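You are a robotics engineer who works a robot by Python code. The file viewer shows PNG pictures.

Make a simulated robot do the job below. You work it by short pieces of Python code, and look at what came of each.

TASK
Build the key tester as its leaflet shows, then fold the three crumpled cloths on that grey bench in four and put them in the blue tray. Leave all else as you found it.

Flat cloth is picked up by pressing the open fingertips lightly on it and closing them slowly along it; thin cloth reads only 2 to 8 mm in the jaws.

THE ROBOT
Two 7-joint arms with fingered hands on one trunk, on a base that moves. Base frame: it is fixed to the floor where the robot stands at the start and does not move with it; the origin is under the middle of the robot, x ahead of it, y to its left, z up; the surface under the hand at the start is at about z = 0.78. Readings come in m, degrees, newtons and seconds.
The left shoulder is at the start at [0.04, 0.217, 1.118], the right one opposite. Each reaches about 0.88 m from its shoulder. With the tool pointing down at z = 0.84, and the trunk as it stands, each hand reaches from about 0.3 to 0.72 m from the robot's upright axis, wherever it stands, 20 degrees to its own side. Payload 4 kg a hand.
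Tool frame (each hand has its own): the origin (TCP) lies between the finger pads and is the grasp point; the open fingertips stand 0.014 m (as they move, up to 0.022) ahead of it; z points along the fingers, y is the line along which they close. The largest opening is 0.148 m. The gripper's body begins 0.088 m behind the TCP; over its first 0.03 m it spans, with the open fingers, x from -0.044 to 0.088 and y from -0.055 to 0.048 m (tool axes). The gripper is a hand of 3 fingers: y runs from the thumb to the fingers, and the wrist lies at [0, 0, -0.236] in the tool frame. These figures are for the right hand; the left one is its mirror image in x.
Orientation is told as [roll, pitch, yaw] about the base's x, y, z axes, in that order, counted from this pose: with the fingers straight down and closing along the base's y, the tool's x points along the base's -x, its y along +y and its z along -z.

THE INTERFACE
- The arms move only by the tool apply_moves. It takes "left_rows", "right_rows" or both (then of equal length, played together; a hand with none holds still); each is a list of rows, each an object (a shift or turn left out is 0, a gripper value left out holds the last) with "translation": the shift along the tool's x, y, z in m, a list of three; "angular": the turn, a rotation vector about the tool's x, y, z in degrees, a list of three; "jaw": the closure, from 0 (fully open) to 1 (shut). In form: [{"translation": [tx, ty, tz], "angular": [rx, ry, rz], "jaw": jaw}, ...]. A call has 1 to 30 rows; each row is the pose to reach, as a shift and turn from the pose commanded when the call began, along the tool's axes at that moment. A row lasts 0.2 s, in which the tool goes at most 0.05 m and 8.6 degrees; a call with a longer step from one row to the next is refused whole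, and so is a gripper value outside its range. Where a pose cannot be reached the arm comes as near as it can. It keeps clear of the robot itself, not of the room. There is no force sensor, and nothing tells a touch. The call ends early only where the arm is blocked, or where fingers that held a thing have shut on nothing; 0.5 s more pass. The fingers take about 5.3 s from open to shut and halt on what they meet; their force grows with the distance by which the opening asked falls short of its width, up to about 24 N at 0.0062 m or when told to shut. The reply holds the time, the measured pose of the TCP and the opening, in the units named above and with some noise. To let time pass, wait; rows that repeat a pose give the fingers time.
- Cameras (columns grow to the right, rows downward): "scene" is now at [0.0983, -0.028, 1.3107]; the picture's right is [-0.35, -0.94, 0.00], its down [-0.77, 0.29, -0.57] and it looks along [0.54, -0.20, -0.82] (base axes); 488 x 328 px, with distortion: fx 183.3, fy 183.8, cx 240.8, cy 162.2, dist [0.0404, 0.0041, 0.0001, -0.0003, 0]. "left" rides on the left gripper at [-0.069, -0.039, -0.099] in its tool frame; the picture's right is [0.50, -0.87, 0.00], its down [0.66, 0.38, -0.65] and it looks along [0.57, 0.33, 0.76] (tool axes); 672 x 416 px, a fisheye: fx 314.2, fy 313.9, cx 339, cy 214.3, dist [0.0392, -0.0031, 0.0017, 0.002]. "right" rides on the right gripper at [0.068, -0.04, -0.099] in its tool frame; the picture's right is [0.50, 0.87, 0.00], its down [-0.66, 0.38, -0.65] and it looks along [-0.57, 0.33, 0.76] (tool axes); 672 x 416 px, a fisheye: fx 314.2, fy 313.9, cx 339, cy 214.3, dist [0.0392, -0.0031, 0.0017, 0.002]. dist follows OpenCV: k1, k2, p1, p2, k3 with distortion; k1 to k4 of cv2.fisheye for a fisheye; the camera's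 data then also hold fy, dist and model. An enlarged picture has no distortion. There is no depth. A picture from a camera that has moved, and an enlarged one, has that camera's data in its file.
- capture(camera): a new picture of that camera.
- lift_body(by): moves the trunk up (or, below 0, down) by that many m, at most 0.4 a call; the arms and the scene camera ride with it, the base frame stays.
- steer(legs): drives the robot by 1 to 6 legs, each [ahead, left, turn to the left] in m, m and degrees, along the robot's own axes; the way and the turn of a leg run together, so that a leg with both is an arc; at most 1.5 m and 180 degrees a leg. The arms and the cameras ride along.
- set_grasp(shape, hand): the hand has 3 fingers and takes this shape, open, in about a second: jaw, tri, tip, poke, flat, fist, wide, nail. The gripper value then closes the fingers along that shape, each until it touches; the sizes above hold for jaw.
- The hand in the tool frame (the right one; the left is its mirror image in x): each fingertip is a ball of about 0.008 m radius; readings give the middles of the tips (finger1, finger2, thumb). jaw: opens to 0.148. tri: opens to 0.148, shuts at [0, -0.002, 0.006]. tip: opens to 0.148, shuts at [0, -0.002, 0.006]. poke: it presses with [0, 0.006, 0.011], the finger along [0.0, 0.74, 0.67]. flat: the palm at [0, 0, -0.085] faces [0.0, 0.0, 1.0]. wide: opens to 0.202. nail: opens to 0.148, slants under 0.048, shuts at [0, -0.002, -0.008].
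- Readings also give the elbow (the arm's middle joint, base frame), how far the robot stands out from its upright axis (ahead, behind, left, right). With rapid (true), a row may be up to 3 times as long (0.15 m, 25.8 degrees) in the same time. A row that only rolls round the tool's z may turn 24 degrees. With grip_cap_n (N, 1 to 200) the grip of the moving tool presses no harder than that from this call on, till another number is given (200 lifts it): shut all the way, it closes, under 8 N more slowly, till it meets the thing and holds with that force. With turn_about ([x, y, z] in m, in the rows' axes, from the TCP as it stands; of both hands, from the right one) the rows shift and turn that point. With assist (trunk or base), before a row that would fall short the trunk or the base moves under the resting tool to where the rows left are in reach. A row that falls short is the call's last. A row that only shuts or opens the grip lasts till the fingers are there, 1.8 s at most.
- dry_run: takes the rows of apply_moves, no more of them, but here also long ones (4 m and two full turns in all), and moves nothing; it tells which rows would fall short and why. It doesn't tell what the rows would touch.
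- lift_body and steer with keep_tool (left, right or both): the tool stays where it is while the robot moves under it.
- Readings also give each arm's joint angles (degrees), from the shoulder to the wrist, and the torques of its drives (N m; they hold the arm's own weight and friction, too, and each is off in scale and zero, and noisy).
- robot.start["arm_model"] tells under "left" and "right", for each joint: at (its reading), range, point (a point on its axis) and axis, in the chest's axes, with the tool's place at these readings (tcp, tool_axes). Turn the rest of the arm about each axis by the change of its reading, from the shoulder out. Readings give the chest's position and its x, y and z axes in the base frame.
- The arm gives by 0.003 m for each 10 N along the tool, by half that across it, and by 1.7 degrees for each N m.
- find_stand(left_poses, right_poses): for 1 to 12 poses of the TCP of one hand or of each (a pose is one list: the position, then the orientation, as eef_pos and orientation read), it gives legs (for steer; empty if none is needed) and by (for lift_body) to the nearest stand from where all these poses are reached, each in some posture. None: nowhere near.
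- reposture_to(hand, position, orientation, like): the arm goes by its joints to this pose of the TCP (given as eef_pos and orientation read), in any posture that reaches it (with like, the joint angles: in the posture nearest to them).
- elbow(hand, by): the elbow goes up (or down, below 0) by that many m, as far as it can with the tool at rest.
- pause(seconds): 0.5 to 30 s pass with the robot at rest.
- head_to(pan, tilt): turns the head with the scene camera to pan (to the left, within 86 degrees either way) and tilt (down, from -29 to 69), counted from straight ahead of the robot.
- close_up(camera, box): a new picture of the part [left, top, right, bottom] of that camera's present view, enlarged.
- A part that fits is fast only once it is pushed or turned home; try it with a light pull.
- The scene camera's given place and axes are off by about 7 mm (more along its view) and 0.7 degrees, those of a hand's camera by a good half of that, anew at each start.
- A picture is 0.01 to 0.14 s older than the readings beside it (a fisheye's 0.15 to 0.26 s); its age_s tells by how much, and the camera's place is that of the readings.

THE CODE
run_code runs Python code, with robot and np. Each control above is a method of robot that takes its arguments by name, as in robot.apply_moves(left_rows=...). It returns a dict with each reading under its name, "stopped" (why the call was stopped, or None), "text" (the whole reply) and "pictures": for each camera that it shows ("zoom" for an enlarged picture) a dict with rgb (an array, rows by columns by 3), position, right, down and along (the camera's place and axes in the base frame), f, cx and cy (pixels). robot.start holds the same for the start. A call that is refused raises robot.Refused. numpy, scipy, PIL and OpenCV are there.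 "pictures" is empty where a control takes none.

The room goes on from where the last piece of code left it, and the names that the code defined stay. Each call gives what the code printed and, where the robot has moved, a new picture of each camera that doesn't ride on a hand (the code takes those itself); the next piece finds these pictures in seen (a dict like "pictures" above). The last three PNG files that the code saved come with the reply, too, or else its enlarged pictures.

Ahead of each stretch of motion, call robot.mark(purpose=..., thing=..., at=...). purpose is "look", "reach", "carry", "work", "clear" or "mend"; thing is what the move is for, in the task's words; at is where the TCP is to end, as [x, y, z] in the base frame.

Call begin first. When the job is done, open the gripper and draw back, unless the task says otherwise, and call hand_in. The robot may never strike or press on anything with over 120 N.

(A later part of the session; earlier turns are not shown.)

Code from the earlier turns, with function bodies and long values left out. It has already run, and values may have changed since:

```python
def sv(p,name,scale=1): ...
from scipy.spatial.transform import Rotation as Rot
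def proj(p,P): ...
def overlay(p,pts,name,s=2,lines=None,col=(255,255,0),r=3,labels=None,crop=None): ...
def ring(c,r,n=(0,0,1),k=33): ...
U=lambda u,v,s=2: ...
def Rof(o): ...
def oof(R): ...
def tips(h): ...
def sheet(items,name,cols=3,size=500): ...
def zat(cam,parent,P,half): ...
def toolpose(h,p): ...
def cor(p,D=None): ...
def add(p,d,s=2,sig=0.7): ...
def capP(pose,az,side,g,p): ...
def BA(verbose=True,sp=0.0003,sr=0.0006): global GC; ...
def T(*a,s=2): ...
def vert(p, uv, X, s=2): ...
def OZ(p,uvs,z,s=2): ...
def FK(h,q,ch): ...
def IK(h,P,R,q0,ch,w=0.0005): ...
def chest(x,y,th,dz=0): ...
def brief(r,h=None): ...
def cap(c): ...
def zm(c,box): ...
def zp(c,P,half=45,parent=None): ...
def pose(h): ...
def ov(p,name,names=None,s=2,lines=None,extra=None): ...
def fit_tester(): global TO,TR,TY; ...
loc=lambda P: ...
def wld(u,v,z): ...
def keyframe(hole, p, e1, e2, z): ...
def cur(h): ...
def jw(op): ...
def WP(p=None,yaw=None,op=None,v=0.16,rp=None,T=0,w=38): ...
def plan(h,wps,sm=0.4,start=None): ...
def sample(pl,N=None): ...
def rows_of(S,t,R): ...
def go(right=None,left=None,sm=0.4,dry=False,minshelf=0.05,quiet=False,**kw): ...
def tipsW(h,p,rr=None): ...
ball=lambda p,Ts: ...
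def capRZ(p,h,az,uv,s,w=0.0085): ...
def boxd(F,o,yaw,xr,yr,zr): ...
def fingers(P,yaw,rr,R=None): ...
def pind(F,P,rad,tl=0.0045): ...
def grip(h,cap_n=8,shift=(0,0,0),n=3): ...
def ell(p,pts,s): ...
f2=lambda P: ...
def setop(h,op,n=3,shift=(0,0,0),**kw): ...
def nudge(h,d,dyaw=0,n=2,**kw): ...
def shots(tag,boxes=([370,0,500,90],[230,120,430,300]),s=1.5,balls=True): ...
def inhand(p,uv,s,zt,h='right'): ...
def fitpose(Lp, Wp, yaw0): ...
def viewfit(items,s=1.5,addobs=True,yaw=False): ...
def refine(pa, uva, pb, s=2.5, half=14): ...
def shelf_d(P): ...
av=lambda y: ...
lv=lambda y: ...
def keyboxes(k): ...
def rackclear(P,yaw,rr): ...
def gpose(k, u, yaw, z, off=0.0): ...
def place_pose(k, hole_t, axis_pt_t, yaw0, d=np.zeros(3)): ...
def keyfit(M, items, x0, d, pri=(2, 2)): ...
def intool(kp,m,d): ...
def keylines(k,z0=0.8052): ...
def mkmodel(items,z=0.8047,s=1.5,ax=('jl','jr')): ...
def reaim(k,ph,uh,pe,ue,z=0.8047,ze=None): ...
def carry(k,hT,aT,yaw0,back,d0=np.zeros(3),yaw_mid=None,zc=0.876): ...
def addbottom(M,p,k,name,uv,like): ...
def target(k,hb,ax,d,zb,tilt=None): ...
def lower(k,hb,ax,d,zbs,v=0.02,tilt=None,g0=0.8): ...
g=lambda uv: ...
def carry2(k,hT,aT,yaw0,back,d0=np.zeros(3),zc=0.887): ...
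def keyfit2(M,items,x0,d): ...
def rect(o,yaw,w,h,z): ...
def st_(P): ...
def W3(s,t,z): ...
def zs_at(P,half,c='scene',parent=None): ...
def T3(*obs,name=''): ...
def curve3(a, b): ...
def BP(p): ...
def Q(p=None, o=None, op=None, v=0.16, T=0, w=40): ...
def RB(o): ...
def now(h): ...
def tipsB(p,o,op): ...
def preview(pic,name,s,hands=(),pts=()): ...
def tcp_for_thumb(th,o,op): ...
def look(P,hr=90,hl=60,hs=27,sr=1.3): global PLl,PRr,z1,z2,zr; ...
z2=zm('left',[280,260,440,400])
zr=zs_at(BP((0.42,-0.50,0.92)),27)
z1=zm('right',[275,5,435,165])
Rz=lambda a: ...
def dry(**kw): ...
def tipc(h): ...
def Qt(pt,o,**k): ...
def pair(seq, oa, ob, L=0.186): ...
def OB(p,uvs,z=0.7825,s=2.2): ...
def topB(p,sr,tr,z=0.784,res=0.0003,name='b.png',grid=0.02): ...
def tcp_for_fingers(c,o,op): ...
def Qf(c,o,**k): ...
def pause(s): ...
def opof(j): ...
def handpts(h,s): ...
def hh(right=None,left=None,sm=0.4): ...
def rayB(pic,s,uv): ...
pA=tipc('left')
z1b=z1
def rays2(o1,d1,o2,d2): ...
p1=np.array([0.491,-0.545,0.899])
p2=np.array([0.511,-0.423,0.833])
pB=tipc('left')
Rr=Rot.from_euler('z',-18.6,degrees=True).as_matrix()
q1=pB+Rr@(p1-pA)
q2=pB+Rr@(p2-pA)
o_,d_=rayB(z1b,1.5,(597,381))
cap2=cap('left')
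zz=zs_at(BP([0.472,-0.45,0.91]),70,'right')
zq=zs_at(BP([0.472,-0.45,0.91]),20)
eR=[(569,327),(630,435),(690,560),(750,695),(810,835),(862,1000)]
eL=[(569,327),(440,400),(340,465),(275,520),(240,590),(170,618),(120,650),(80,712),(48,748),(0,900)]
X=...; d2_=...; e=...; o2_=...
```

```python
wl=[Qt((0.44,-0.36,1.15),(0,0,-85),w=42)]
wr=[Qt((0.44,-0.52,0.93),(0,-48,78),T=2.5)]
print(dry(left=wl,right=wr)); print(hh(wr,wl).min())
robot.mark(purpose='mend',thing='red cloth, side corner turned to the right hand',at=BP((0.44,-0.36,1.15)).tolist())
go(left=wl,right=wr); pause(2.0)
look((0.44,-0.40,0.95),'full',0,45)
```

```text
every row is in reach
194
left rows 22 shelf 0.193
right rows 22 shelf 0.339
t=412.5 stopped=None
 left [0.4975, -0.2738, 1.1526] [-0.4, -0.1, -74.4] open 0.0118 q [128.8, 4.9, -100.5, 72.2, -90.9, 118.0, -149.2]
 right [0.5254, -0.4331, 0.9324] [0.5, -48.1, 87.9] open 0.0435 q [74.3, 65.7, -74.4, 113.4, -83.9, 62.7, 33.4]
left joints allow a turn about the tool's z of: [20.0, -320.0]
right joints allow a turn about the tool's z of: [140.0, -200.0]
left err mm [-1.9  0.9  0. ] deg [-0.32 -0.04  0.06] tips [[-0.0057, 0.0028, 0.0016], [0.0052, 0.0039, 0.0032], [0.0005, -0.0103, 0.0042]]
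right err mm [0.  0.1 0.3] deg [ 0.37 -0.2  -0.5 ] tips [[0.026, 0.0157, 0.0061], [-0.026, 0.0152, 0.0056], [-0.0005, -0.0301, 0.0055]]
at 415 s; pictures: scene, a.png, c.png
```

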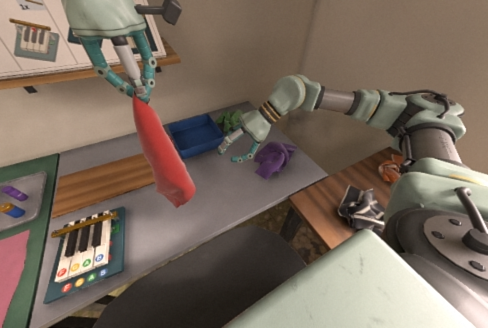

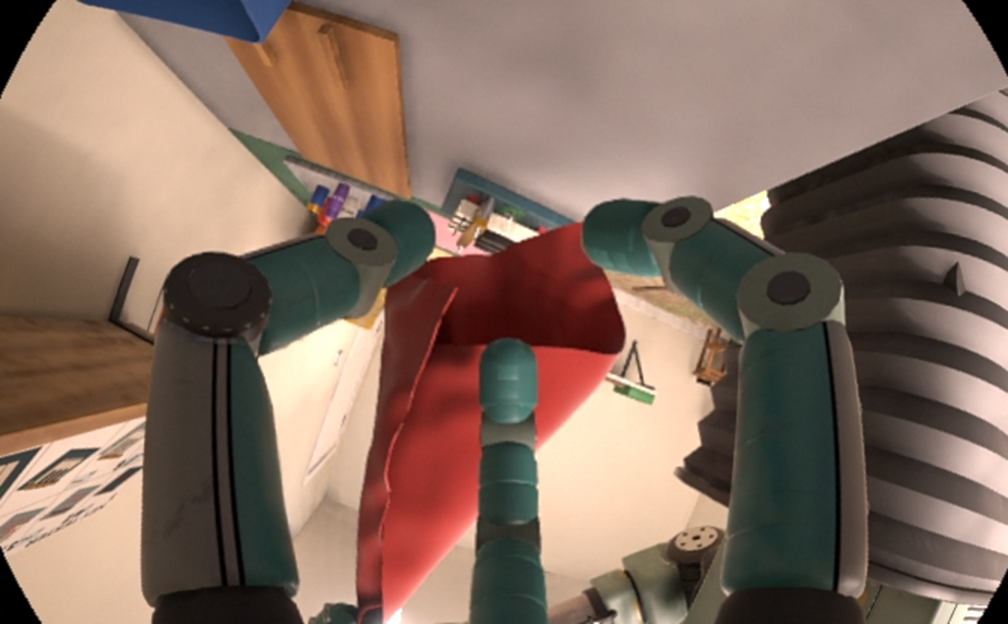

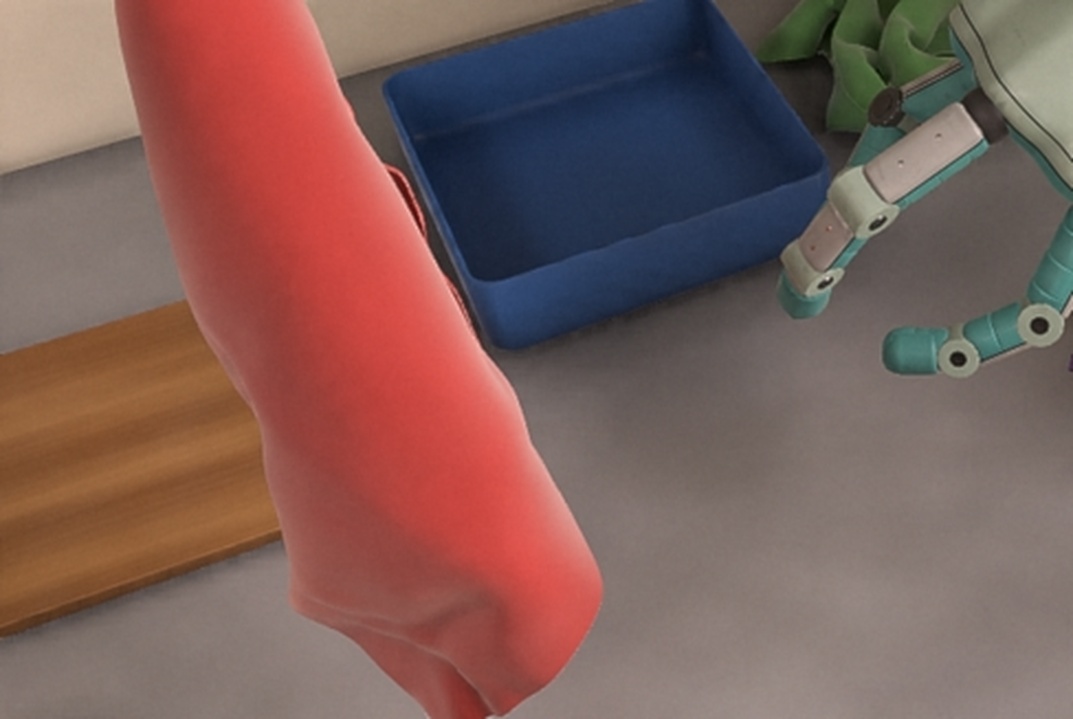

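```python
o_,d_=rayB(z1,1.5,(457,289)); pA=tipc('left')
for k in np.arange(0.2,0.30,0.02): X=o_+k*d_; print(np.round(X,3),round(np.linalg.norm(X-pA),3))
look(o_+0.24*d_+[0,0,0.015],70,60,0,sr=1.5)
```

```text
[ 0.452 -0.443  0.927] 0.239
[ 0.452 -0.423  0.924] 0.235
[ 0.452 -0.403  0.922] 0.232
[ 0.452 -0.383  0.92 ] 0.232
[ 0.453 -0.363  0.918] 0.232
at 418 s; pictures: a.png, b.png
```

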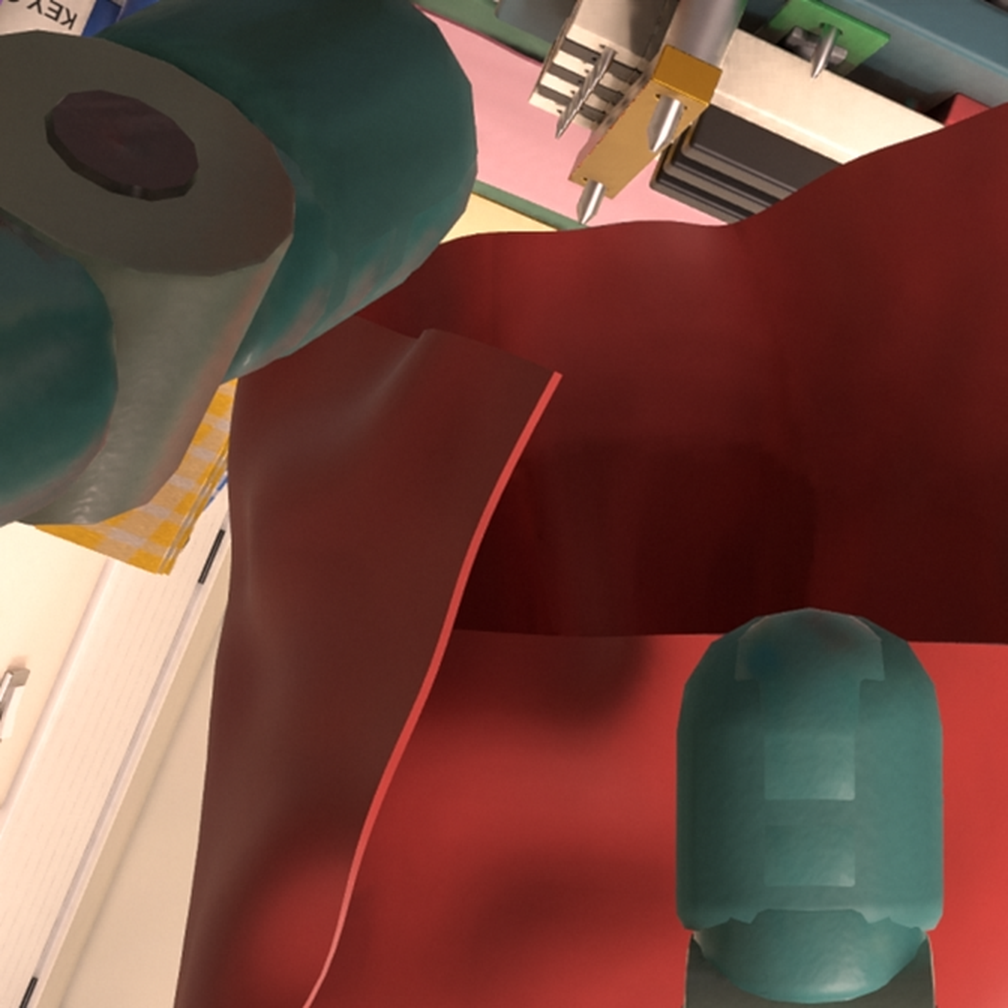

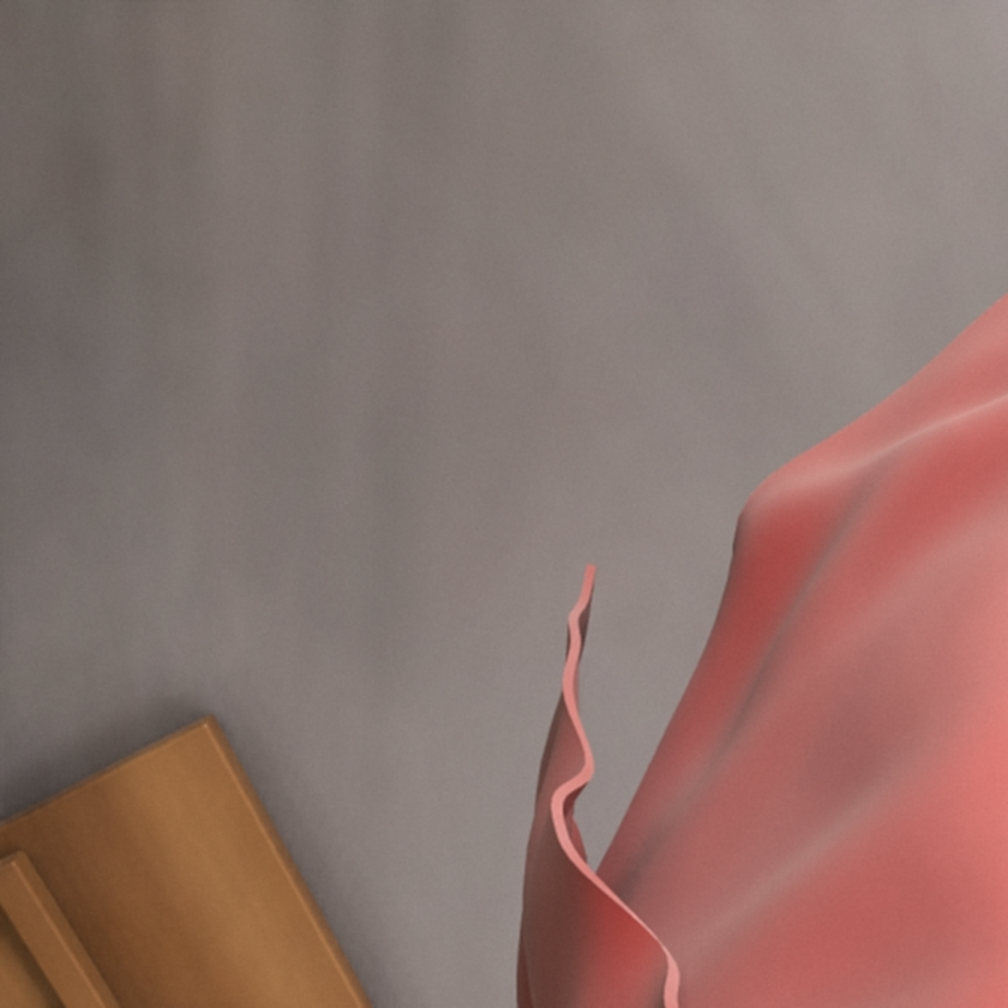

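```python
K=T3((z1,1.5,(558,374)),(z2,1.5,(592,566)),name='K')
curve3((z1,1.5,[(490,510),(455,610),(420,700),(370,830),(335,940)]),(z2,1.5,[(592,566),(574,618),(575,645),(567,685),(590,770),(556,805),(570,850),(660,945)]))
# bottom edge: intersect with the plane the left camera sees edge-on
o1,d1=rayB(z2,1.5,(592,566)); _,d2=rayB(z2,1.5,(560,720)); n=np.cross(d1,d2); n/=np.linalg.norm(n); print('n',n)
for uv in [(430,328),(360,315),(240,380)]:
    o_,d_=rayB(z1,1.5,uv); k=((o1-o_)@n)/(d_@n); print(uv,np.round(o_+k*d_,3))
for uv in [(735,555),(715,630),(680,710),(640,790),(600,860)]:
    o_,d_=rayB(z2,1.5,uv); print(uv,[np.round(o_+d_*(z-o_[2])/d_[2],3).tolist() for z in(0.93,0.95,0.98)])
sv(cap('left'),'b.png',1.5)
```

```text
K [ 0.454  -0.3848  0.9203] err mm [0.4 0.4]
(490, 510) [[0.456, -0.384, 0.938]]
(455, 610) [[0.455, -0.383, 0.951]]
(420, 700) [[0.455, -0.383, 0.962]]
(370, 830) [[0.455, -0.381, 0.979]]
(335, 940) [[0.453, -0.378, 0.993]]
n [ 0.7536 -0.6573  0.0059]
(430, 328) [ 0.472 -0.364  0.919]
(360, 315) [ 0.482 -0.352  0.92 ]
(240, 380) [ 0.495 -0.337  0.933]
(735, 555) [[0.435, -0.379, 0.93], [0.434, -0.383, 0.95], [0.431, -0.388, 0.98]]
(715, 630) [[0.441, -0.373, 0.93], [0.439, -0.377, 0.95], [0.436, -0.382, 0.98]]
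(680, 710) [[0.45, -0.366, 0.93], [0.447, -0.37, 0.95], [0.443, -0.376, 0.98]]
(640, 790) [[0.459, -0.36, 0.93], [0.456, -0.364, 0.95], [0.451, -0.371, 0.98]]
(600, 860) [[0.468, -0.354, 0.93], [0.465, -0.359, 0.95], [0.459, -0.366, 0.98]]
at 418 s; pictures: b.png
```

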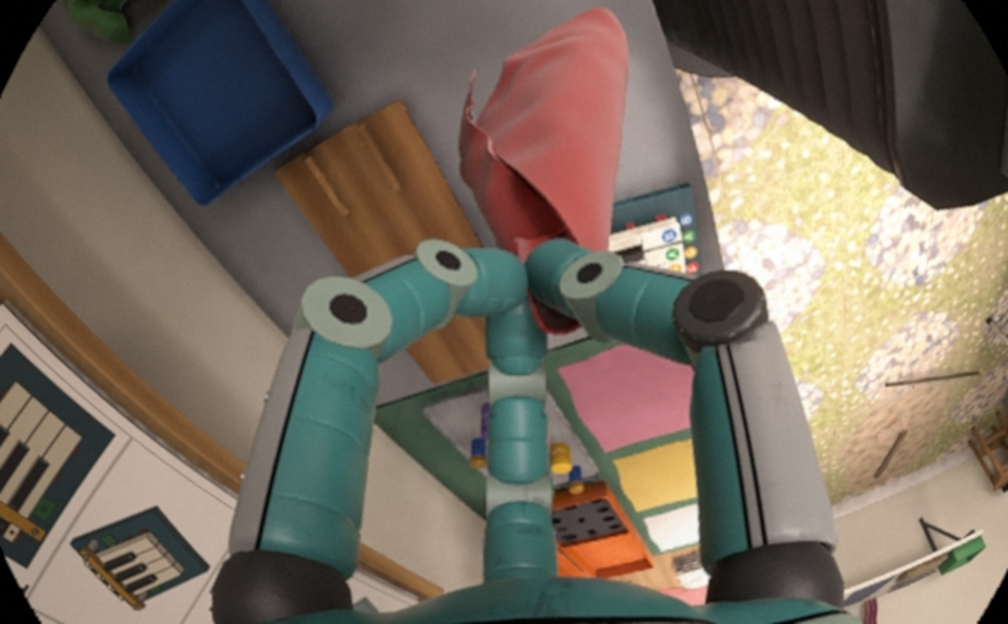

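```python
oR=(0,-48,64); Pp=K+0.018*av(49)+[0,0,0.017]+0.001*av(-41)
wr=[Qt(Pp-0.06*av(54),oR,op=0.034,v=0.14),Qt(Pp,oR,v=0.06)]
print(dry(right=wr),hh(wr,None).min())
robot.mark(purpose='reach',thing='side corner of the red cloth',at=BP(Pp).tolist())
go(right=wr); pause(0.7)
look(Pp,90,60,0,sr=1.5)
```

```text
every row is in reach 94
right rows 11 shelf 0.297
t=420.3 stopped=None
 right [0.5233, -0.2827, 0.9388] [0.3, -47.6, 74.5] open 0.0344 q [80.2, 45.2, -80.5, 122.0, -121.5, 57.6, 90.3]
right joints allow a turn about the tool's z of: [130.0, -350.0]
right err mm [-0.8 -0.2 -0.6] deg [0.16 0.32 0.12] tips [[0.0223, 0.012, 0.0064], [-0.0219, 0.0135, 0.0061], [-0.0004, -0.0244, 0.0054]]
at 422 s; pictures: scene, a.png, b.png
```

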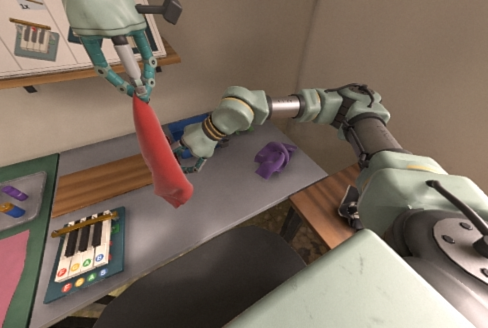

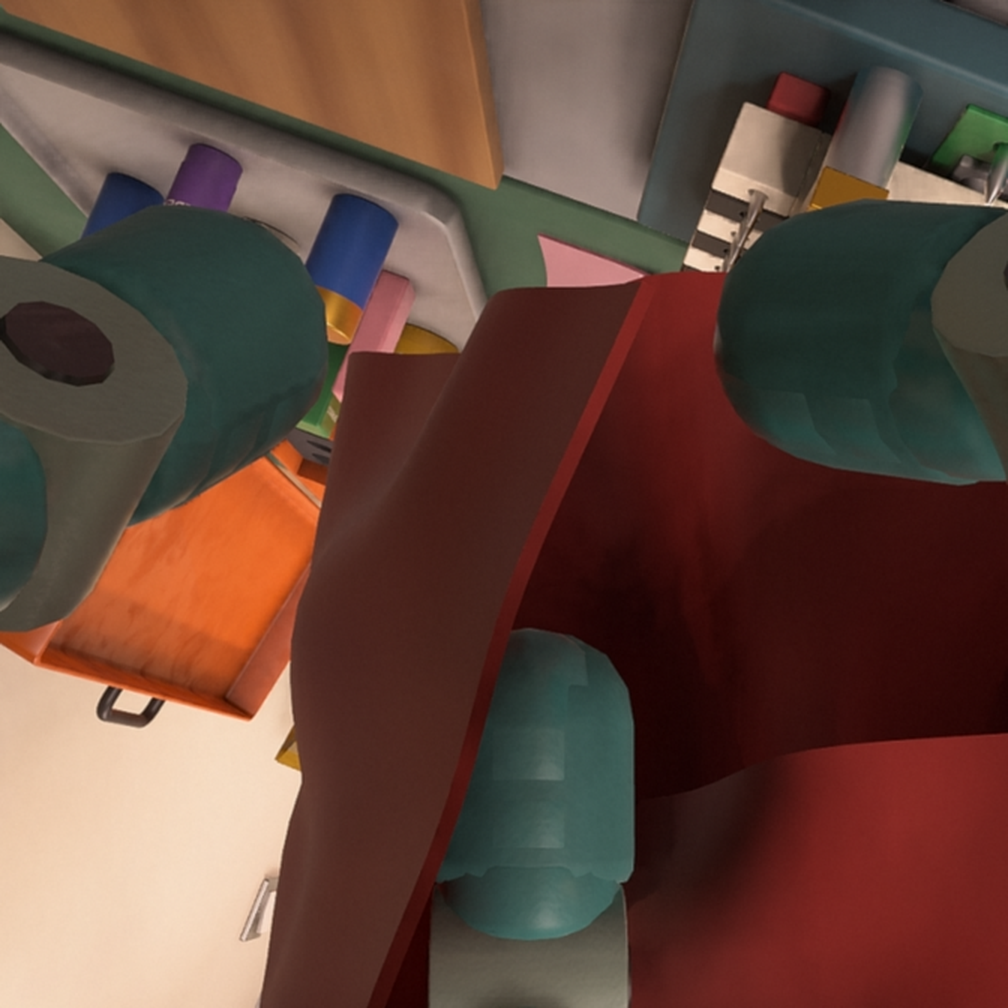

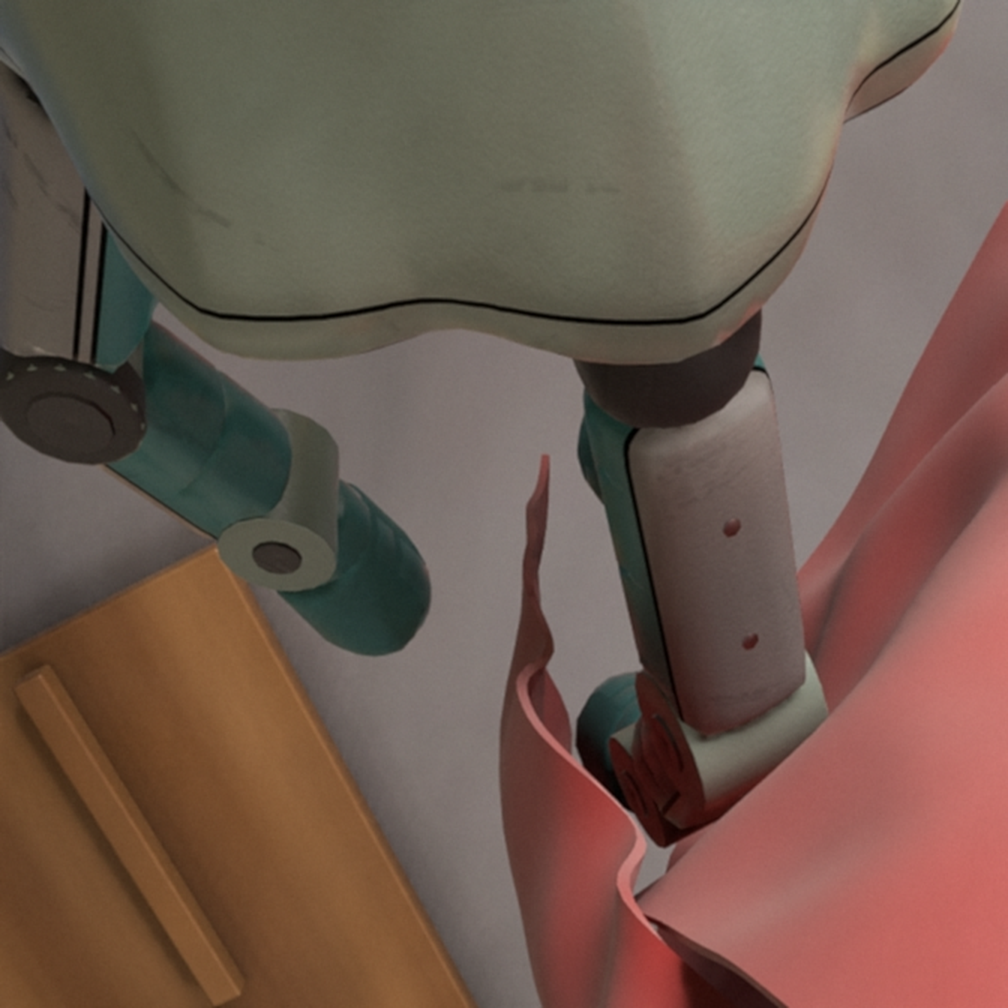

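```python
K=T3((z1,1.5,(648,279)),(z2,1.5,(545,456)),name='K'); c=tipc('right'); print(c,(c-K)@av(49),(c-K)[2],(c-K)@av(-41))
Pp=K+0.018*av(49)+[0,0,0.018]
go(right=[Qt(Pp,oR,T=0.3),Qt(Pp,oR,op=0.0,T=1.3),Q(T=0.3)],grip_cap_n=14); pause(0.5)
look(Pp,110,70,0,sr=1.3)
```

```text
K [ 0.4613 -0.3804  0.9193] err mm [0.9 0.9]
[ 0.4665 -0.3718  0.9365] 0.009919839085459174 0.017191574798055775 -0.0017542879562982326
right rows 12 shelf 0.29
t=428.5 stopped=None
 right [0.5294, -0.2767, 0.9398] [0.3, -48.2, 74.0] open 0.0095 q [79.9, 44.3, -80.2, 120.8, -122.0, 57.3, 90.7]
right joints allow a turn about the tool's z of: [130.0, -350.0]
right err mm [-0.2 -0.4  0.4] deg [ 0.22 -0.22 -0.42] tips [[0.0049, 0.0043, 0.003], [-0.0056, 0.0037, 0.0021], [0.0001, -0.0102, 0.004]]
at 430 s; pictures: scene, a.png, b.png
```

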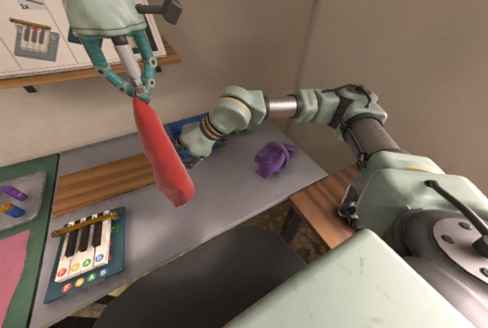

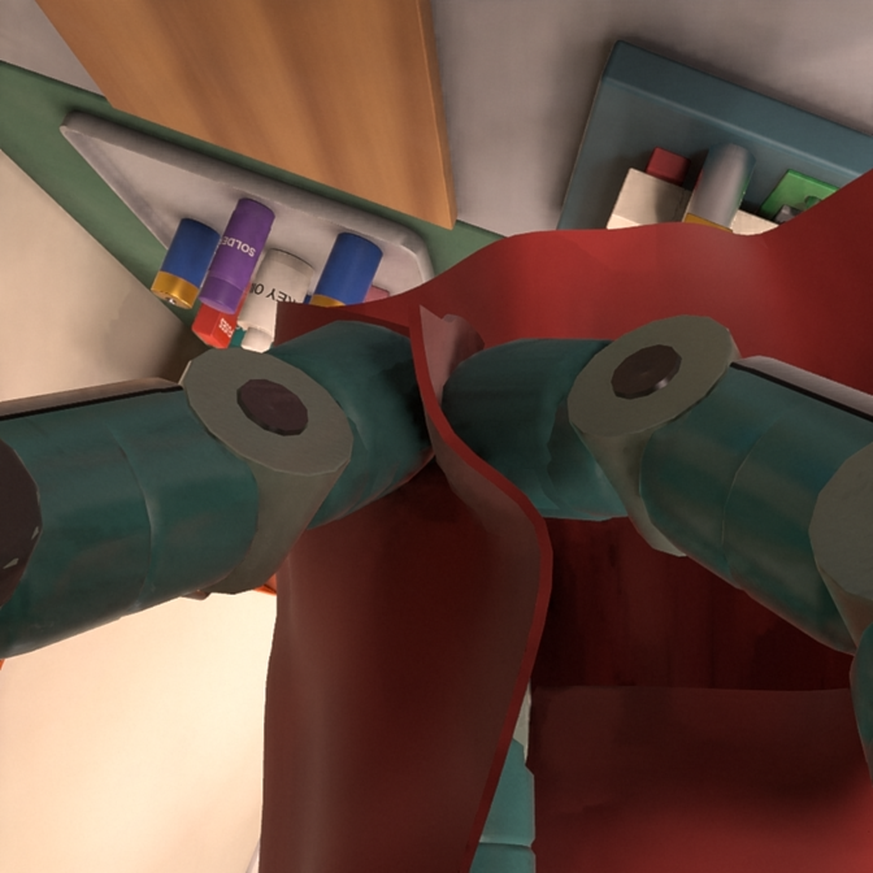

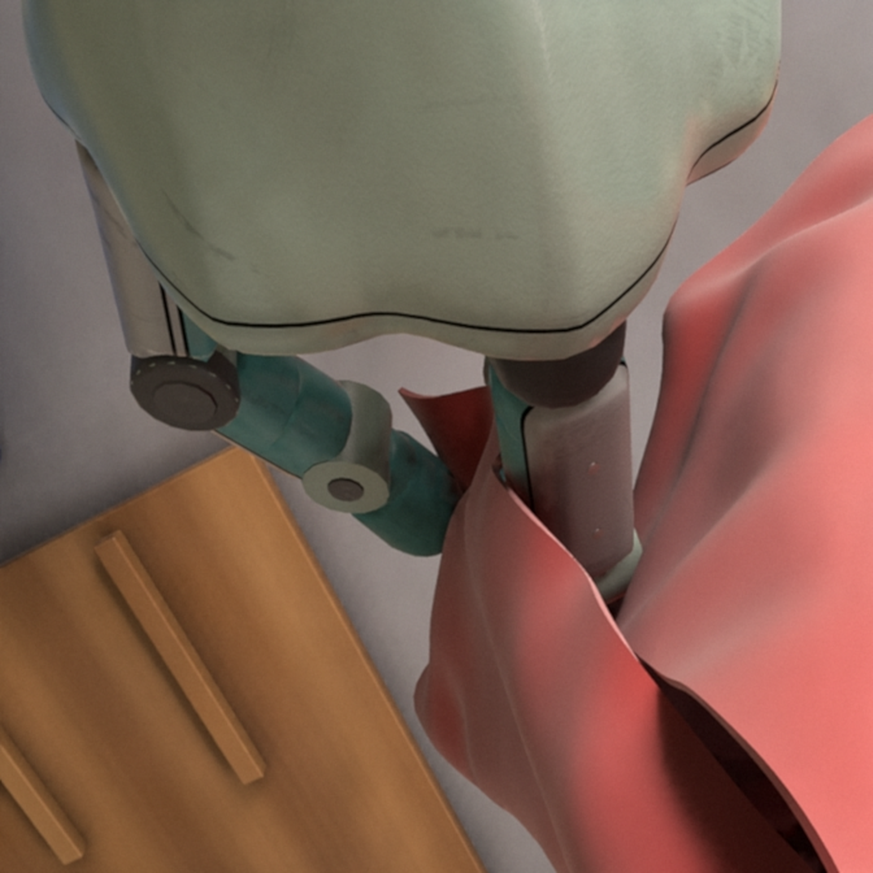

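```python
wr=[];wl=[]
for phi,M,oR_,oL_,T in [(60,(0.455,-0.385,1.05),(0,-40,70),(0,0,-55),0.9),(25,(0.452,-0.40,1.06),(0,-20,78),(0,0,-10),1.1),(-10,(0.45,-0.41,1.06),(0,-5,84),(0,5,35),1.1),(-45,(0.45,-0.41,1.055),(0,5,85),(0,25,72),1.1),(-72,(0.45,-0.41,1.05),(0,10,85),(0,42,95),0.9)]:
    d=0.098*np.array([0,np.cos(np.radians(phi)),np.sin(np.radians(phi))])
    wr.append(Qt(np.array(M)-d,oR_,T=T,w=60)); wl.append(Qt(np.array(M)+d,oL_,T=T,w=60))
print(hh(wr,wl)); print(dry(right=wr,left=wl))
```

```text
[ 91  94 100 109 116 114 112 110 110 111 108 102  97  96 100 107 109 103  98  97  97  99 100  97  96  94  94  94]
every row is in reach
at 430 s; pictures: scene
```

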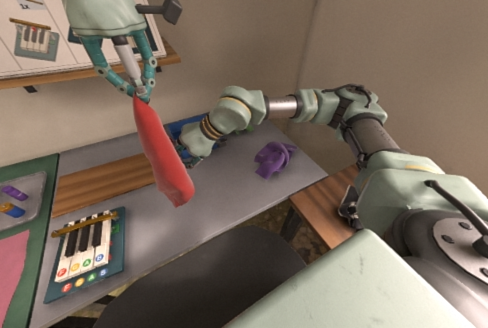

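```python
def arc(seq,hl=0.098):
    wr=[];wl=[]
    for phi,M,oR_,oL_,T in seq:
        d=hl*np.array([0,np.cos(np.radians(phi)),np.sin(np.radians(phi))])
        wr.append(Qt(np.array(M)-d,oR_,T=T,w=42)); wl.append(Qt(np.array(M)+d,oL_,T=T,w=42))
    return dict(right=wr,left=wl)
kw=arc([(60,(0.455,-0.385,1.05),(0,-40,70),(0,0,-50),0.9),(28,(0.452,-0.40,1.06),(0,-20,78),(0,0,-5),1.1),(0,(0.45,-0.41,1.06),(0,-5,84),(0,5,40),1.1)],0.10)
robot.mark(purpose='mend',thing='red cloth, spread between the hands',at=BP((0.45,-0.51,1.06)).tolist())
go(**kw); pause(1.0)
look((0.45,-0.41,0.97),'full','full',70)
```

```text
left rows 18 shelf 0.219
right rows 18 shelf 0.239
t=433.6 stopped=None
 left [0.4989, -0.2226, 1.0619] [-0.1, 5.2, 50.1] open 0.0107 q [117.6, 15.9, -98.8, 85.9, -93.8, 108.7, -17.2]
 right [0.5333, -0.4187, 1.0638] [0.1, -5.0, 94.4] open 0.0093 q [118.0, 38.4, -97.1, 99.4, -101.8, 112.5, 30.6]
left joints allow a turn about the tool's z of: [150.0, -190.0]
right joints allow a turn about the tool's z of: [170.0, -200.0]
left err mm [ 1.4 -0.8 -0.9] deg [-0.22  0.12 -0.34] tips [[-0.0057, 0.0028, 0.0016], [0.0052, 0.0039, 0.0032], [-0.0002, -0.0114, 0.004]]
right err mm [-0.2  1.   0.8] deg [-0.01 -0.03 -0.04] tips [[0.0056, 0.0041, 0.0031], [-0.0056, 0.0037, 0.0021], [0.0001, -0.0102, 0.004]]
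at 436 s; pictures: scene, a.png, b.png, c.png
```

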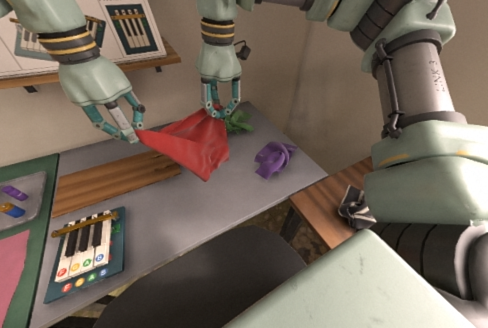

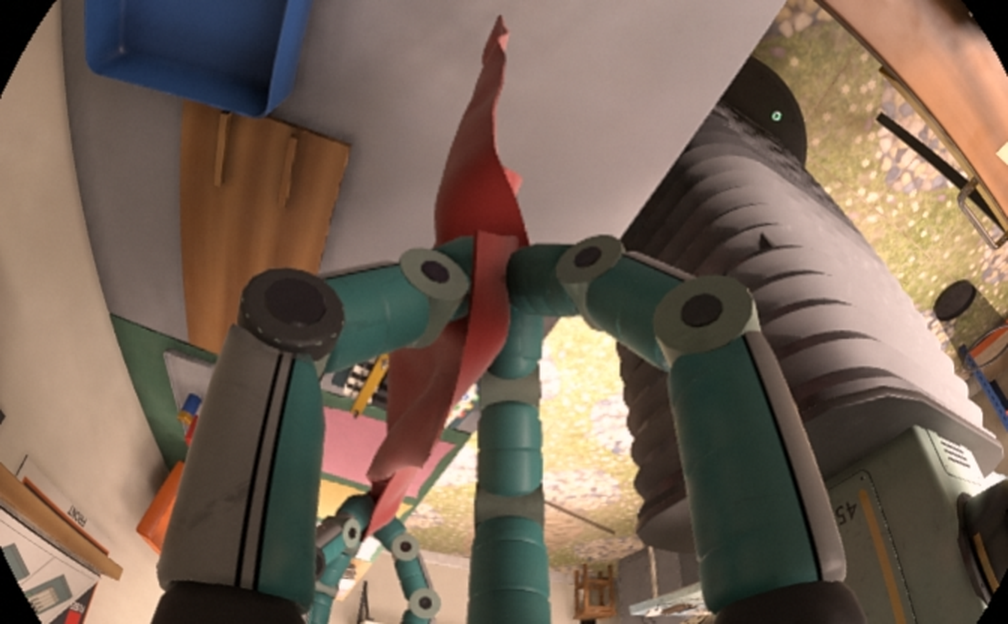

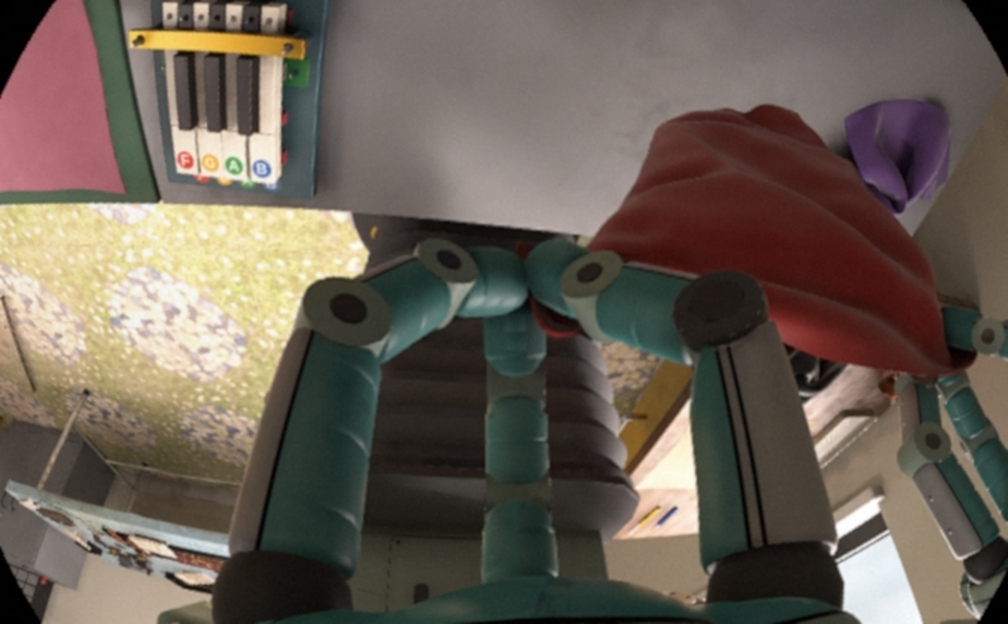

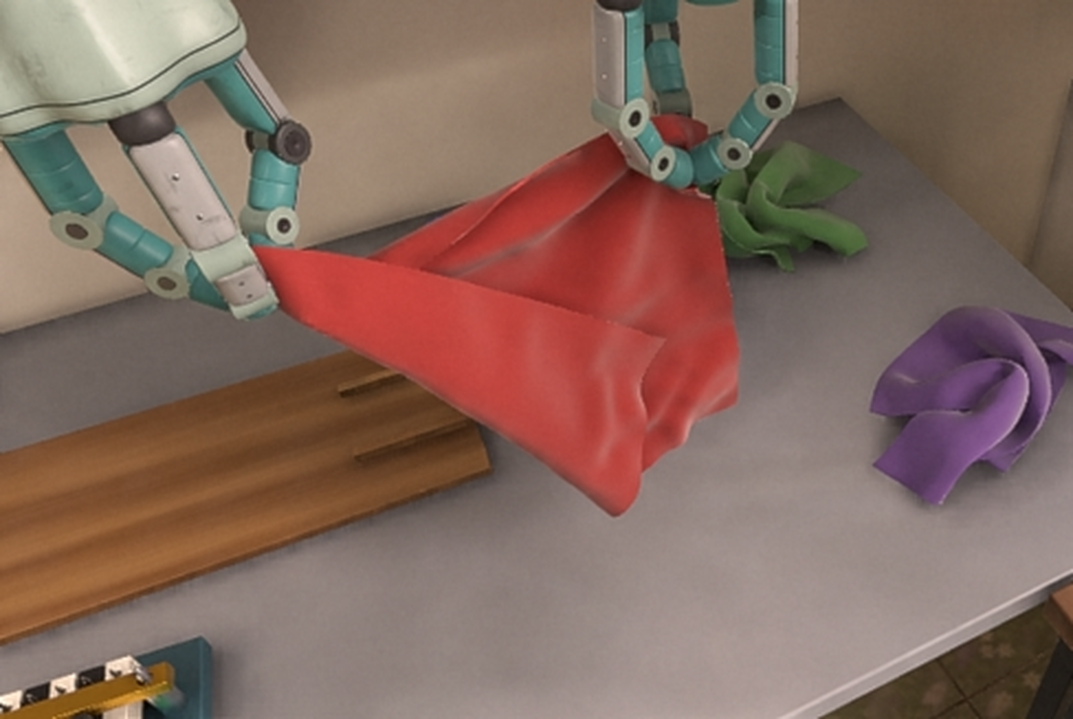

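```python
kw=arc([(-38,(0.45,-0.41,1.055),(0,5,85),(0,22,72),1.0),(-70,(0.45,-0.41,1.045),(0,12,85),(0,42,95),1.0)],0.10)
pl=np.array([0.45,-0.41,1.045])+0.10*np.array([0,np.cos(np.radians(-70)),np.sin(np.radians(-70))])
kw['left']+=[Qt(pl+[0,0.004,-0.004],(0,42,95),op=0.03,T=1.0),Qt(pl+[0,0.065,-0.012],(0,45,95),op=0.044,T=0.8)]
print(hh(**kw).min(),dry(**kw))
robot.mark(purpose='mend',thing='red cloth, corner lowered for a clean pinch',at=BP(pl).tolist())
go(**kw); pause(2.0)
look((0.45,-0.42,0.97),'full','full',55)
```

```text
98 every row is in reach
left rows 22 shelf 0.202
right rows 22 shelf 0.231
t=444.2 stopped=None
 left [0.4965, -0.2223, 0.9415] [0.0, 44.8, 105.7] open 0.0439 q [80.1, 41.6, -77.8, 111.6, -98.7, 64.3, 52.8]
 right [0.5215, -0.3543, 1.1414] [0.0, 12.1, 95.4] open 0.0085 q [130.3, 16.1, -106.8, 82.2, -103.3, 129.3, 18.9]
left joints allow a turn about the tool's z of: [220.0, -120.0]
right joints allow a turn about the tool's z of: [170.0, -190.0]
left err mm [ 0.3 -0.   0.9] deg [-0.18 -0.17  0.1 ] tips [[-0.026, 0.0152, 0.0055], [0.0267, 0.015, 0.0064], [0.0004, -0.0295, 0.0056]]
right err mm [-0.1 -0.1 -0.5] deg [-0.15  0.11 -0.03] tips [[0.0051, 0.0039, 0.0033], [-0.0053, 0.0037, 0.0037], [0.0, -0.009, 0.0038]]
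at 446 s; pictures: scene, a.png, b.png, c.png
```

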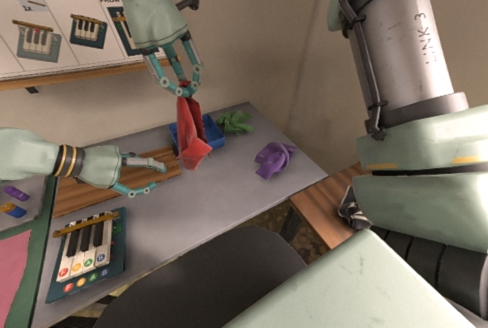

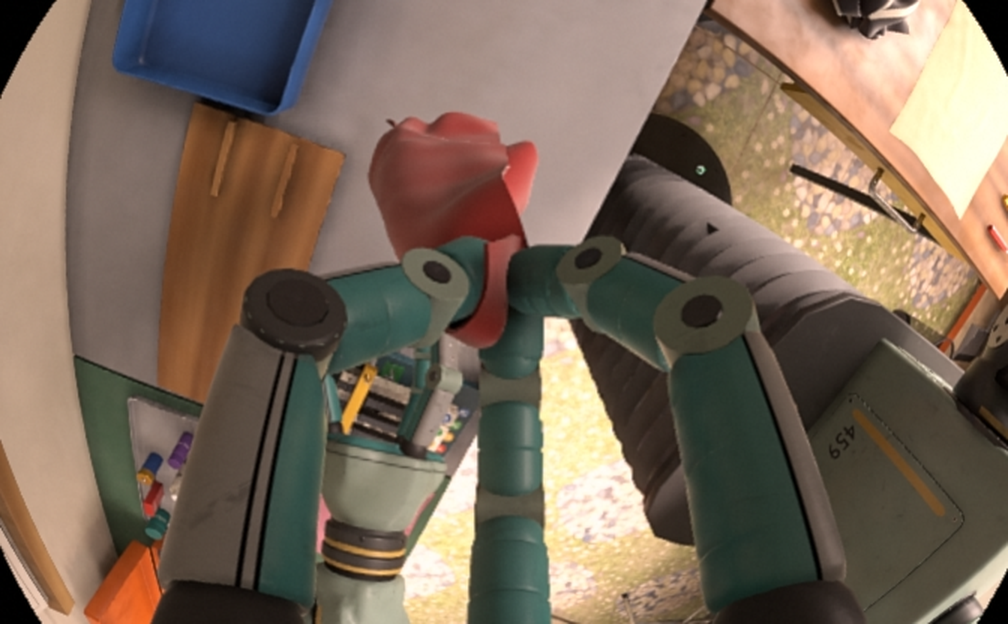

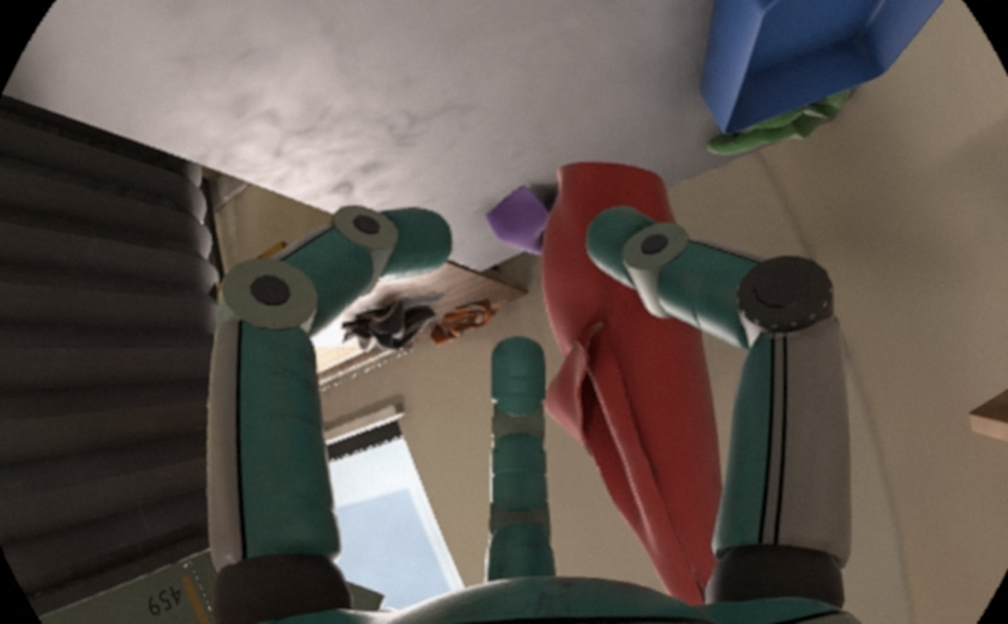

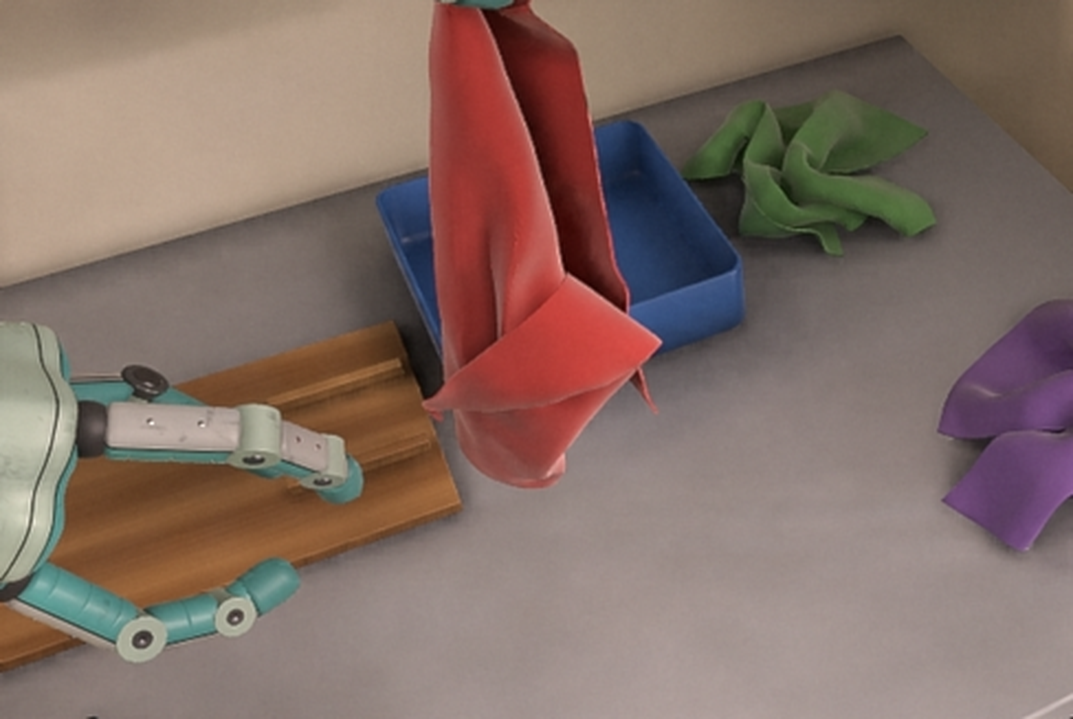

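```python
T3((z2,1.5,(603,322)),(zr,2.2,(423,404)),name='A')
T3((z2,1.5,(548,408)),(zr,2.2,(660,343)),name='kink2')
T3((z2,1.5,(583,445)),(zr,2.2,(567,273)),name='kink1')
look((0.42,-0.41,0.96),60,60,26,sr=1.5)
```

```text
A [ 0.464  -0.3746  0.9523] err mm [0.4 0.4]
kink2 [ 0.4109 -0.4655  0.9859] err mm [4.7 4.7]
kink1 [ 0.4299 -0.4402  1.0135] err mm [8.4 8.4]
at 446 s; pictures: a.png, b.png, c.png
```

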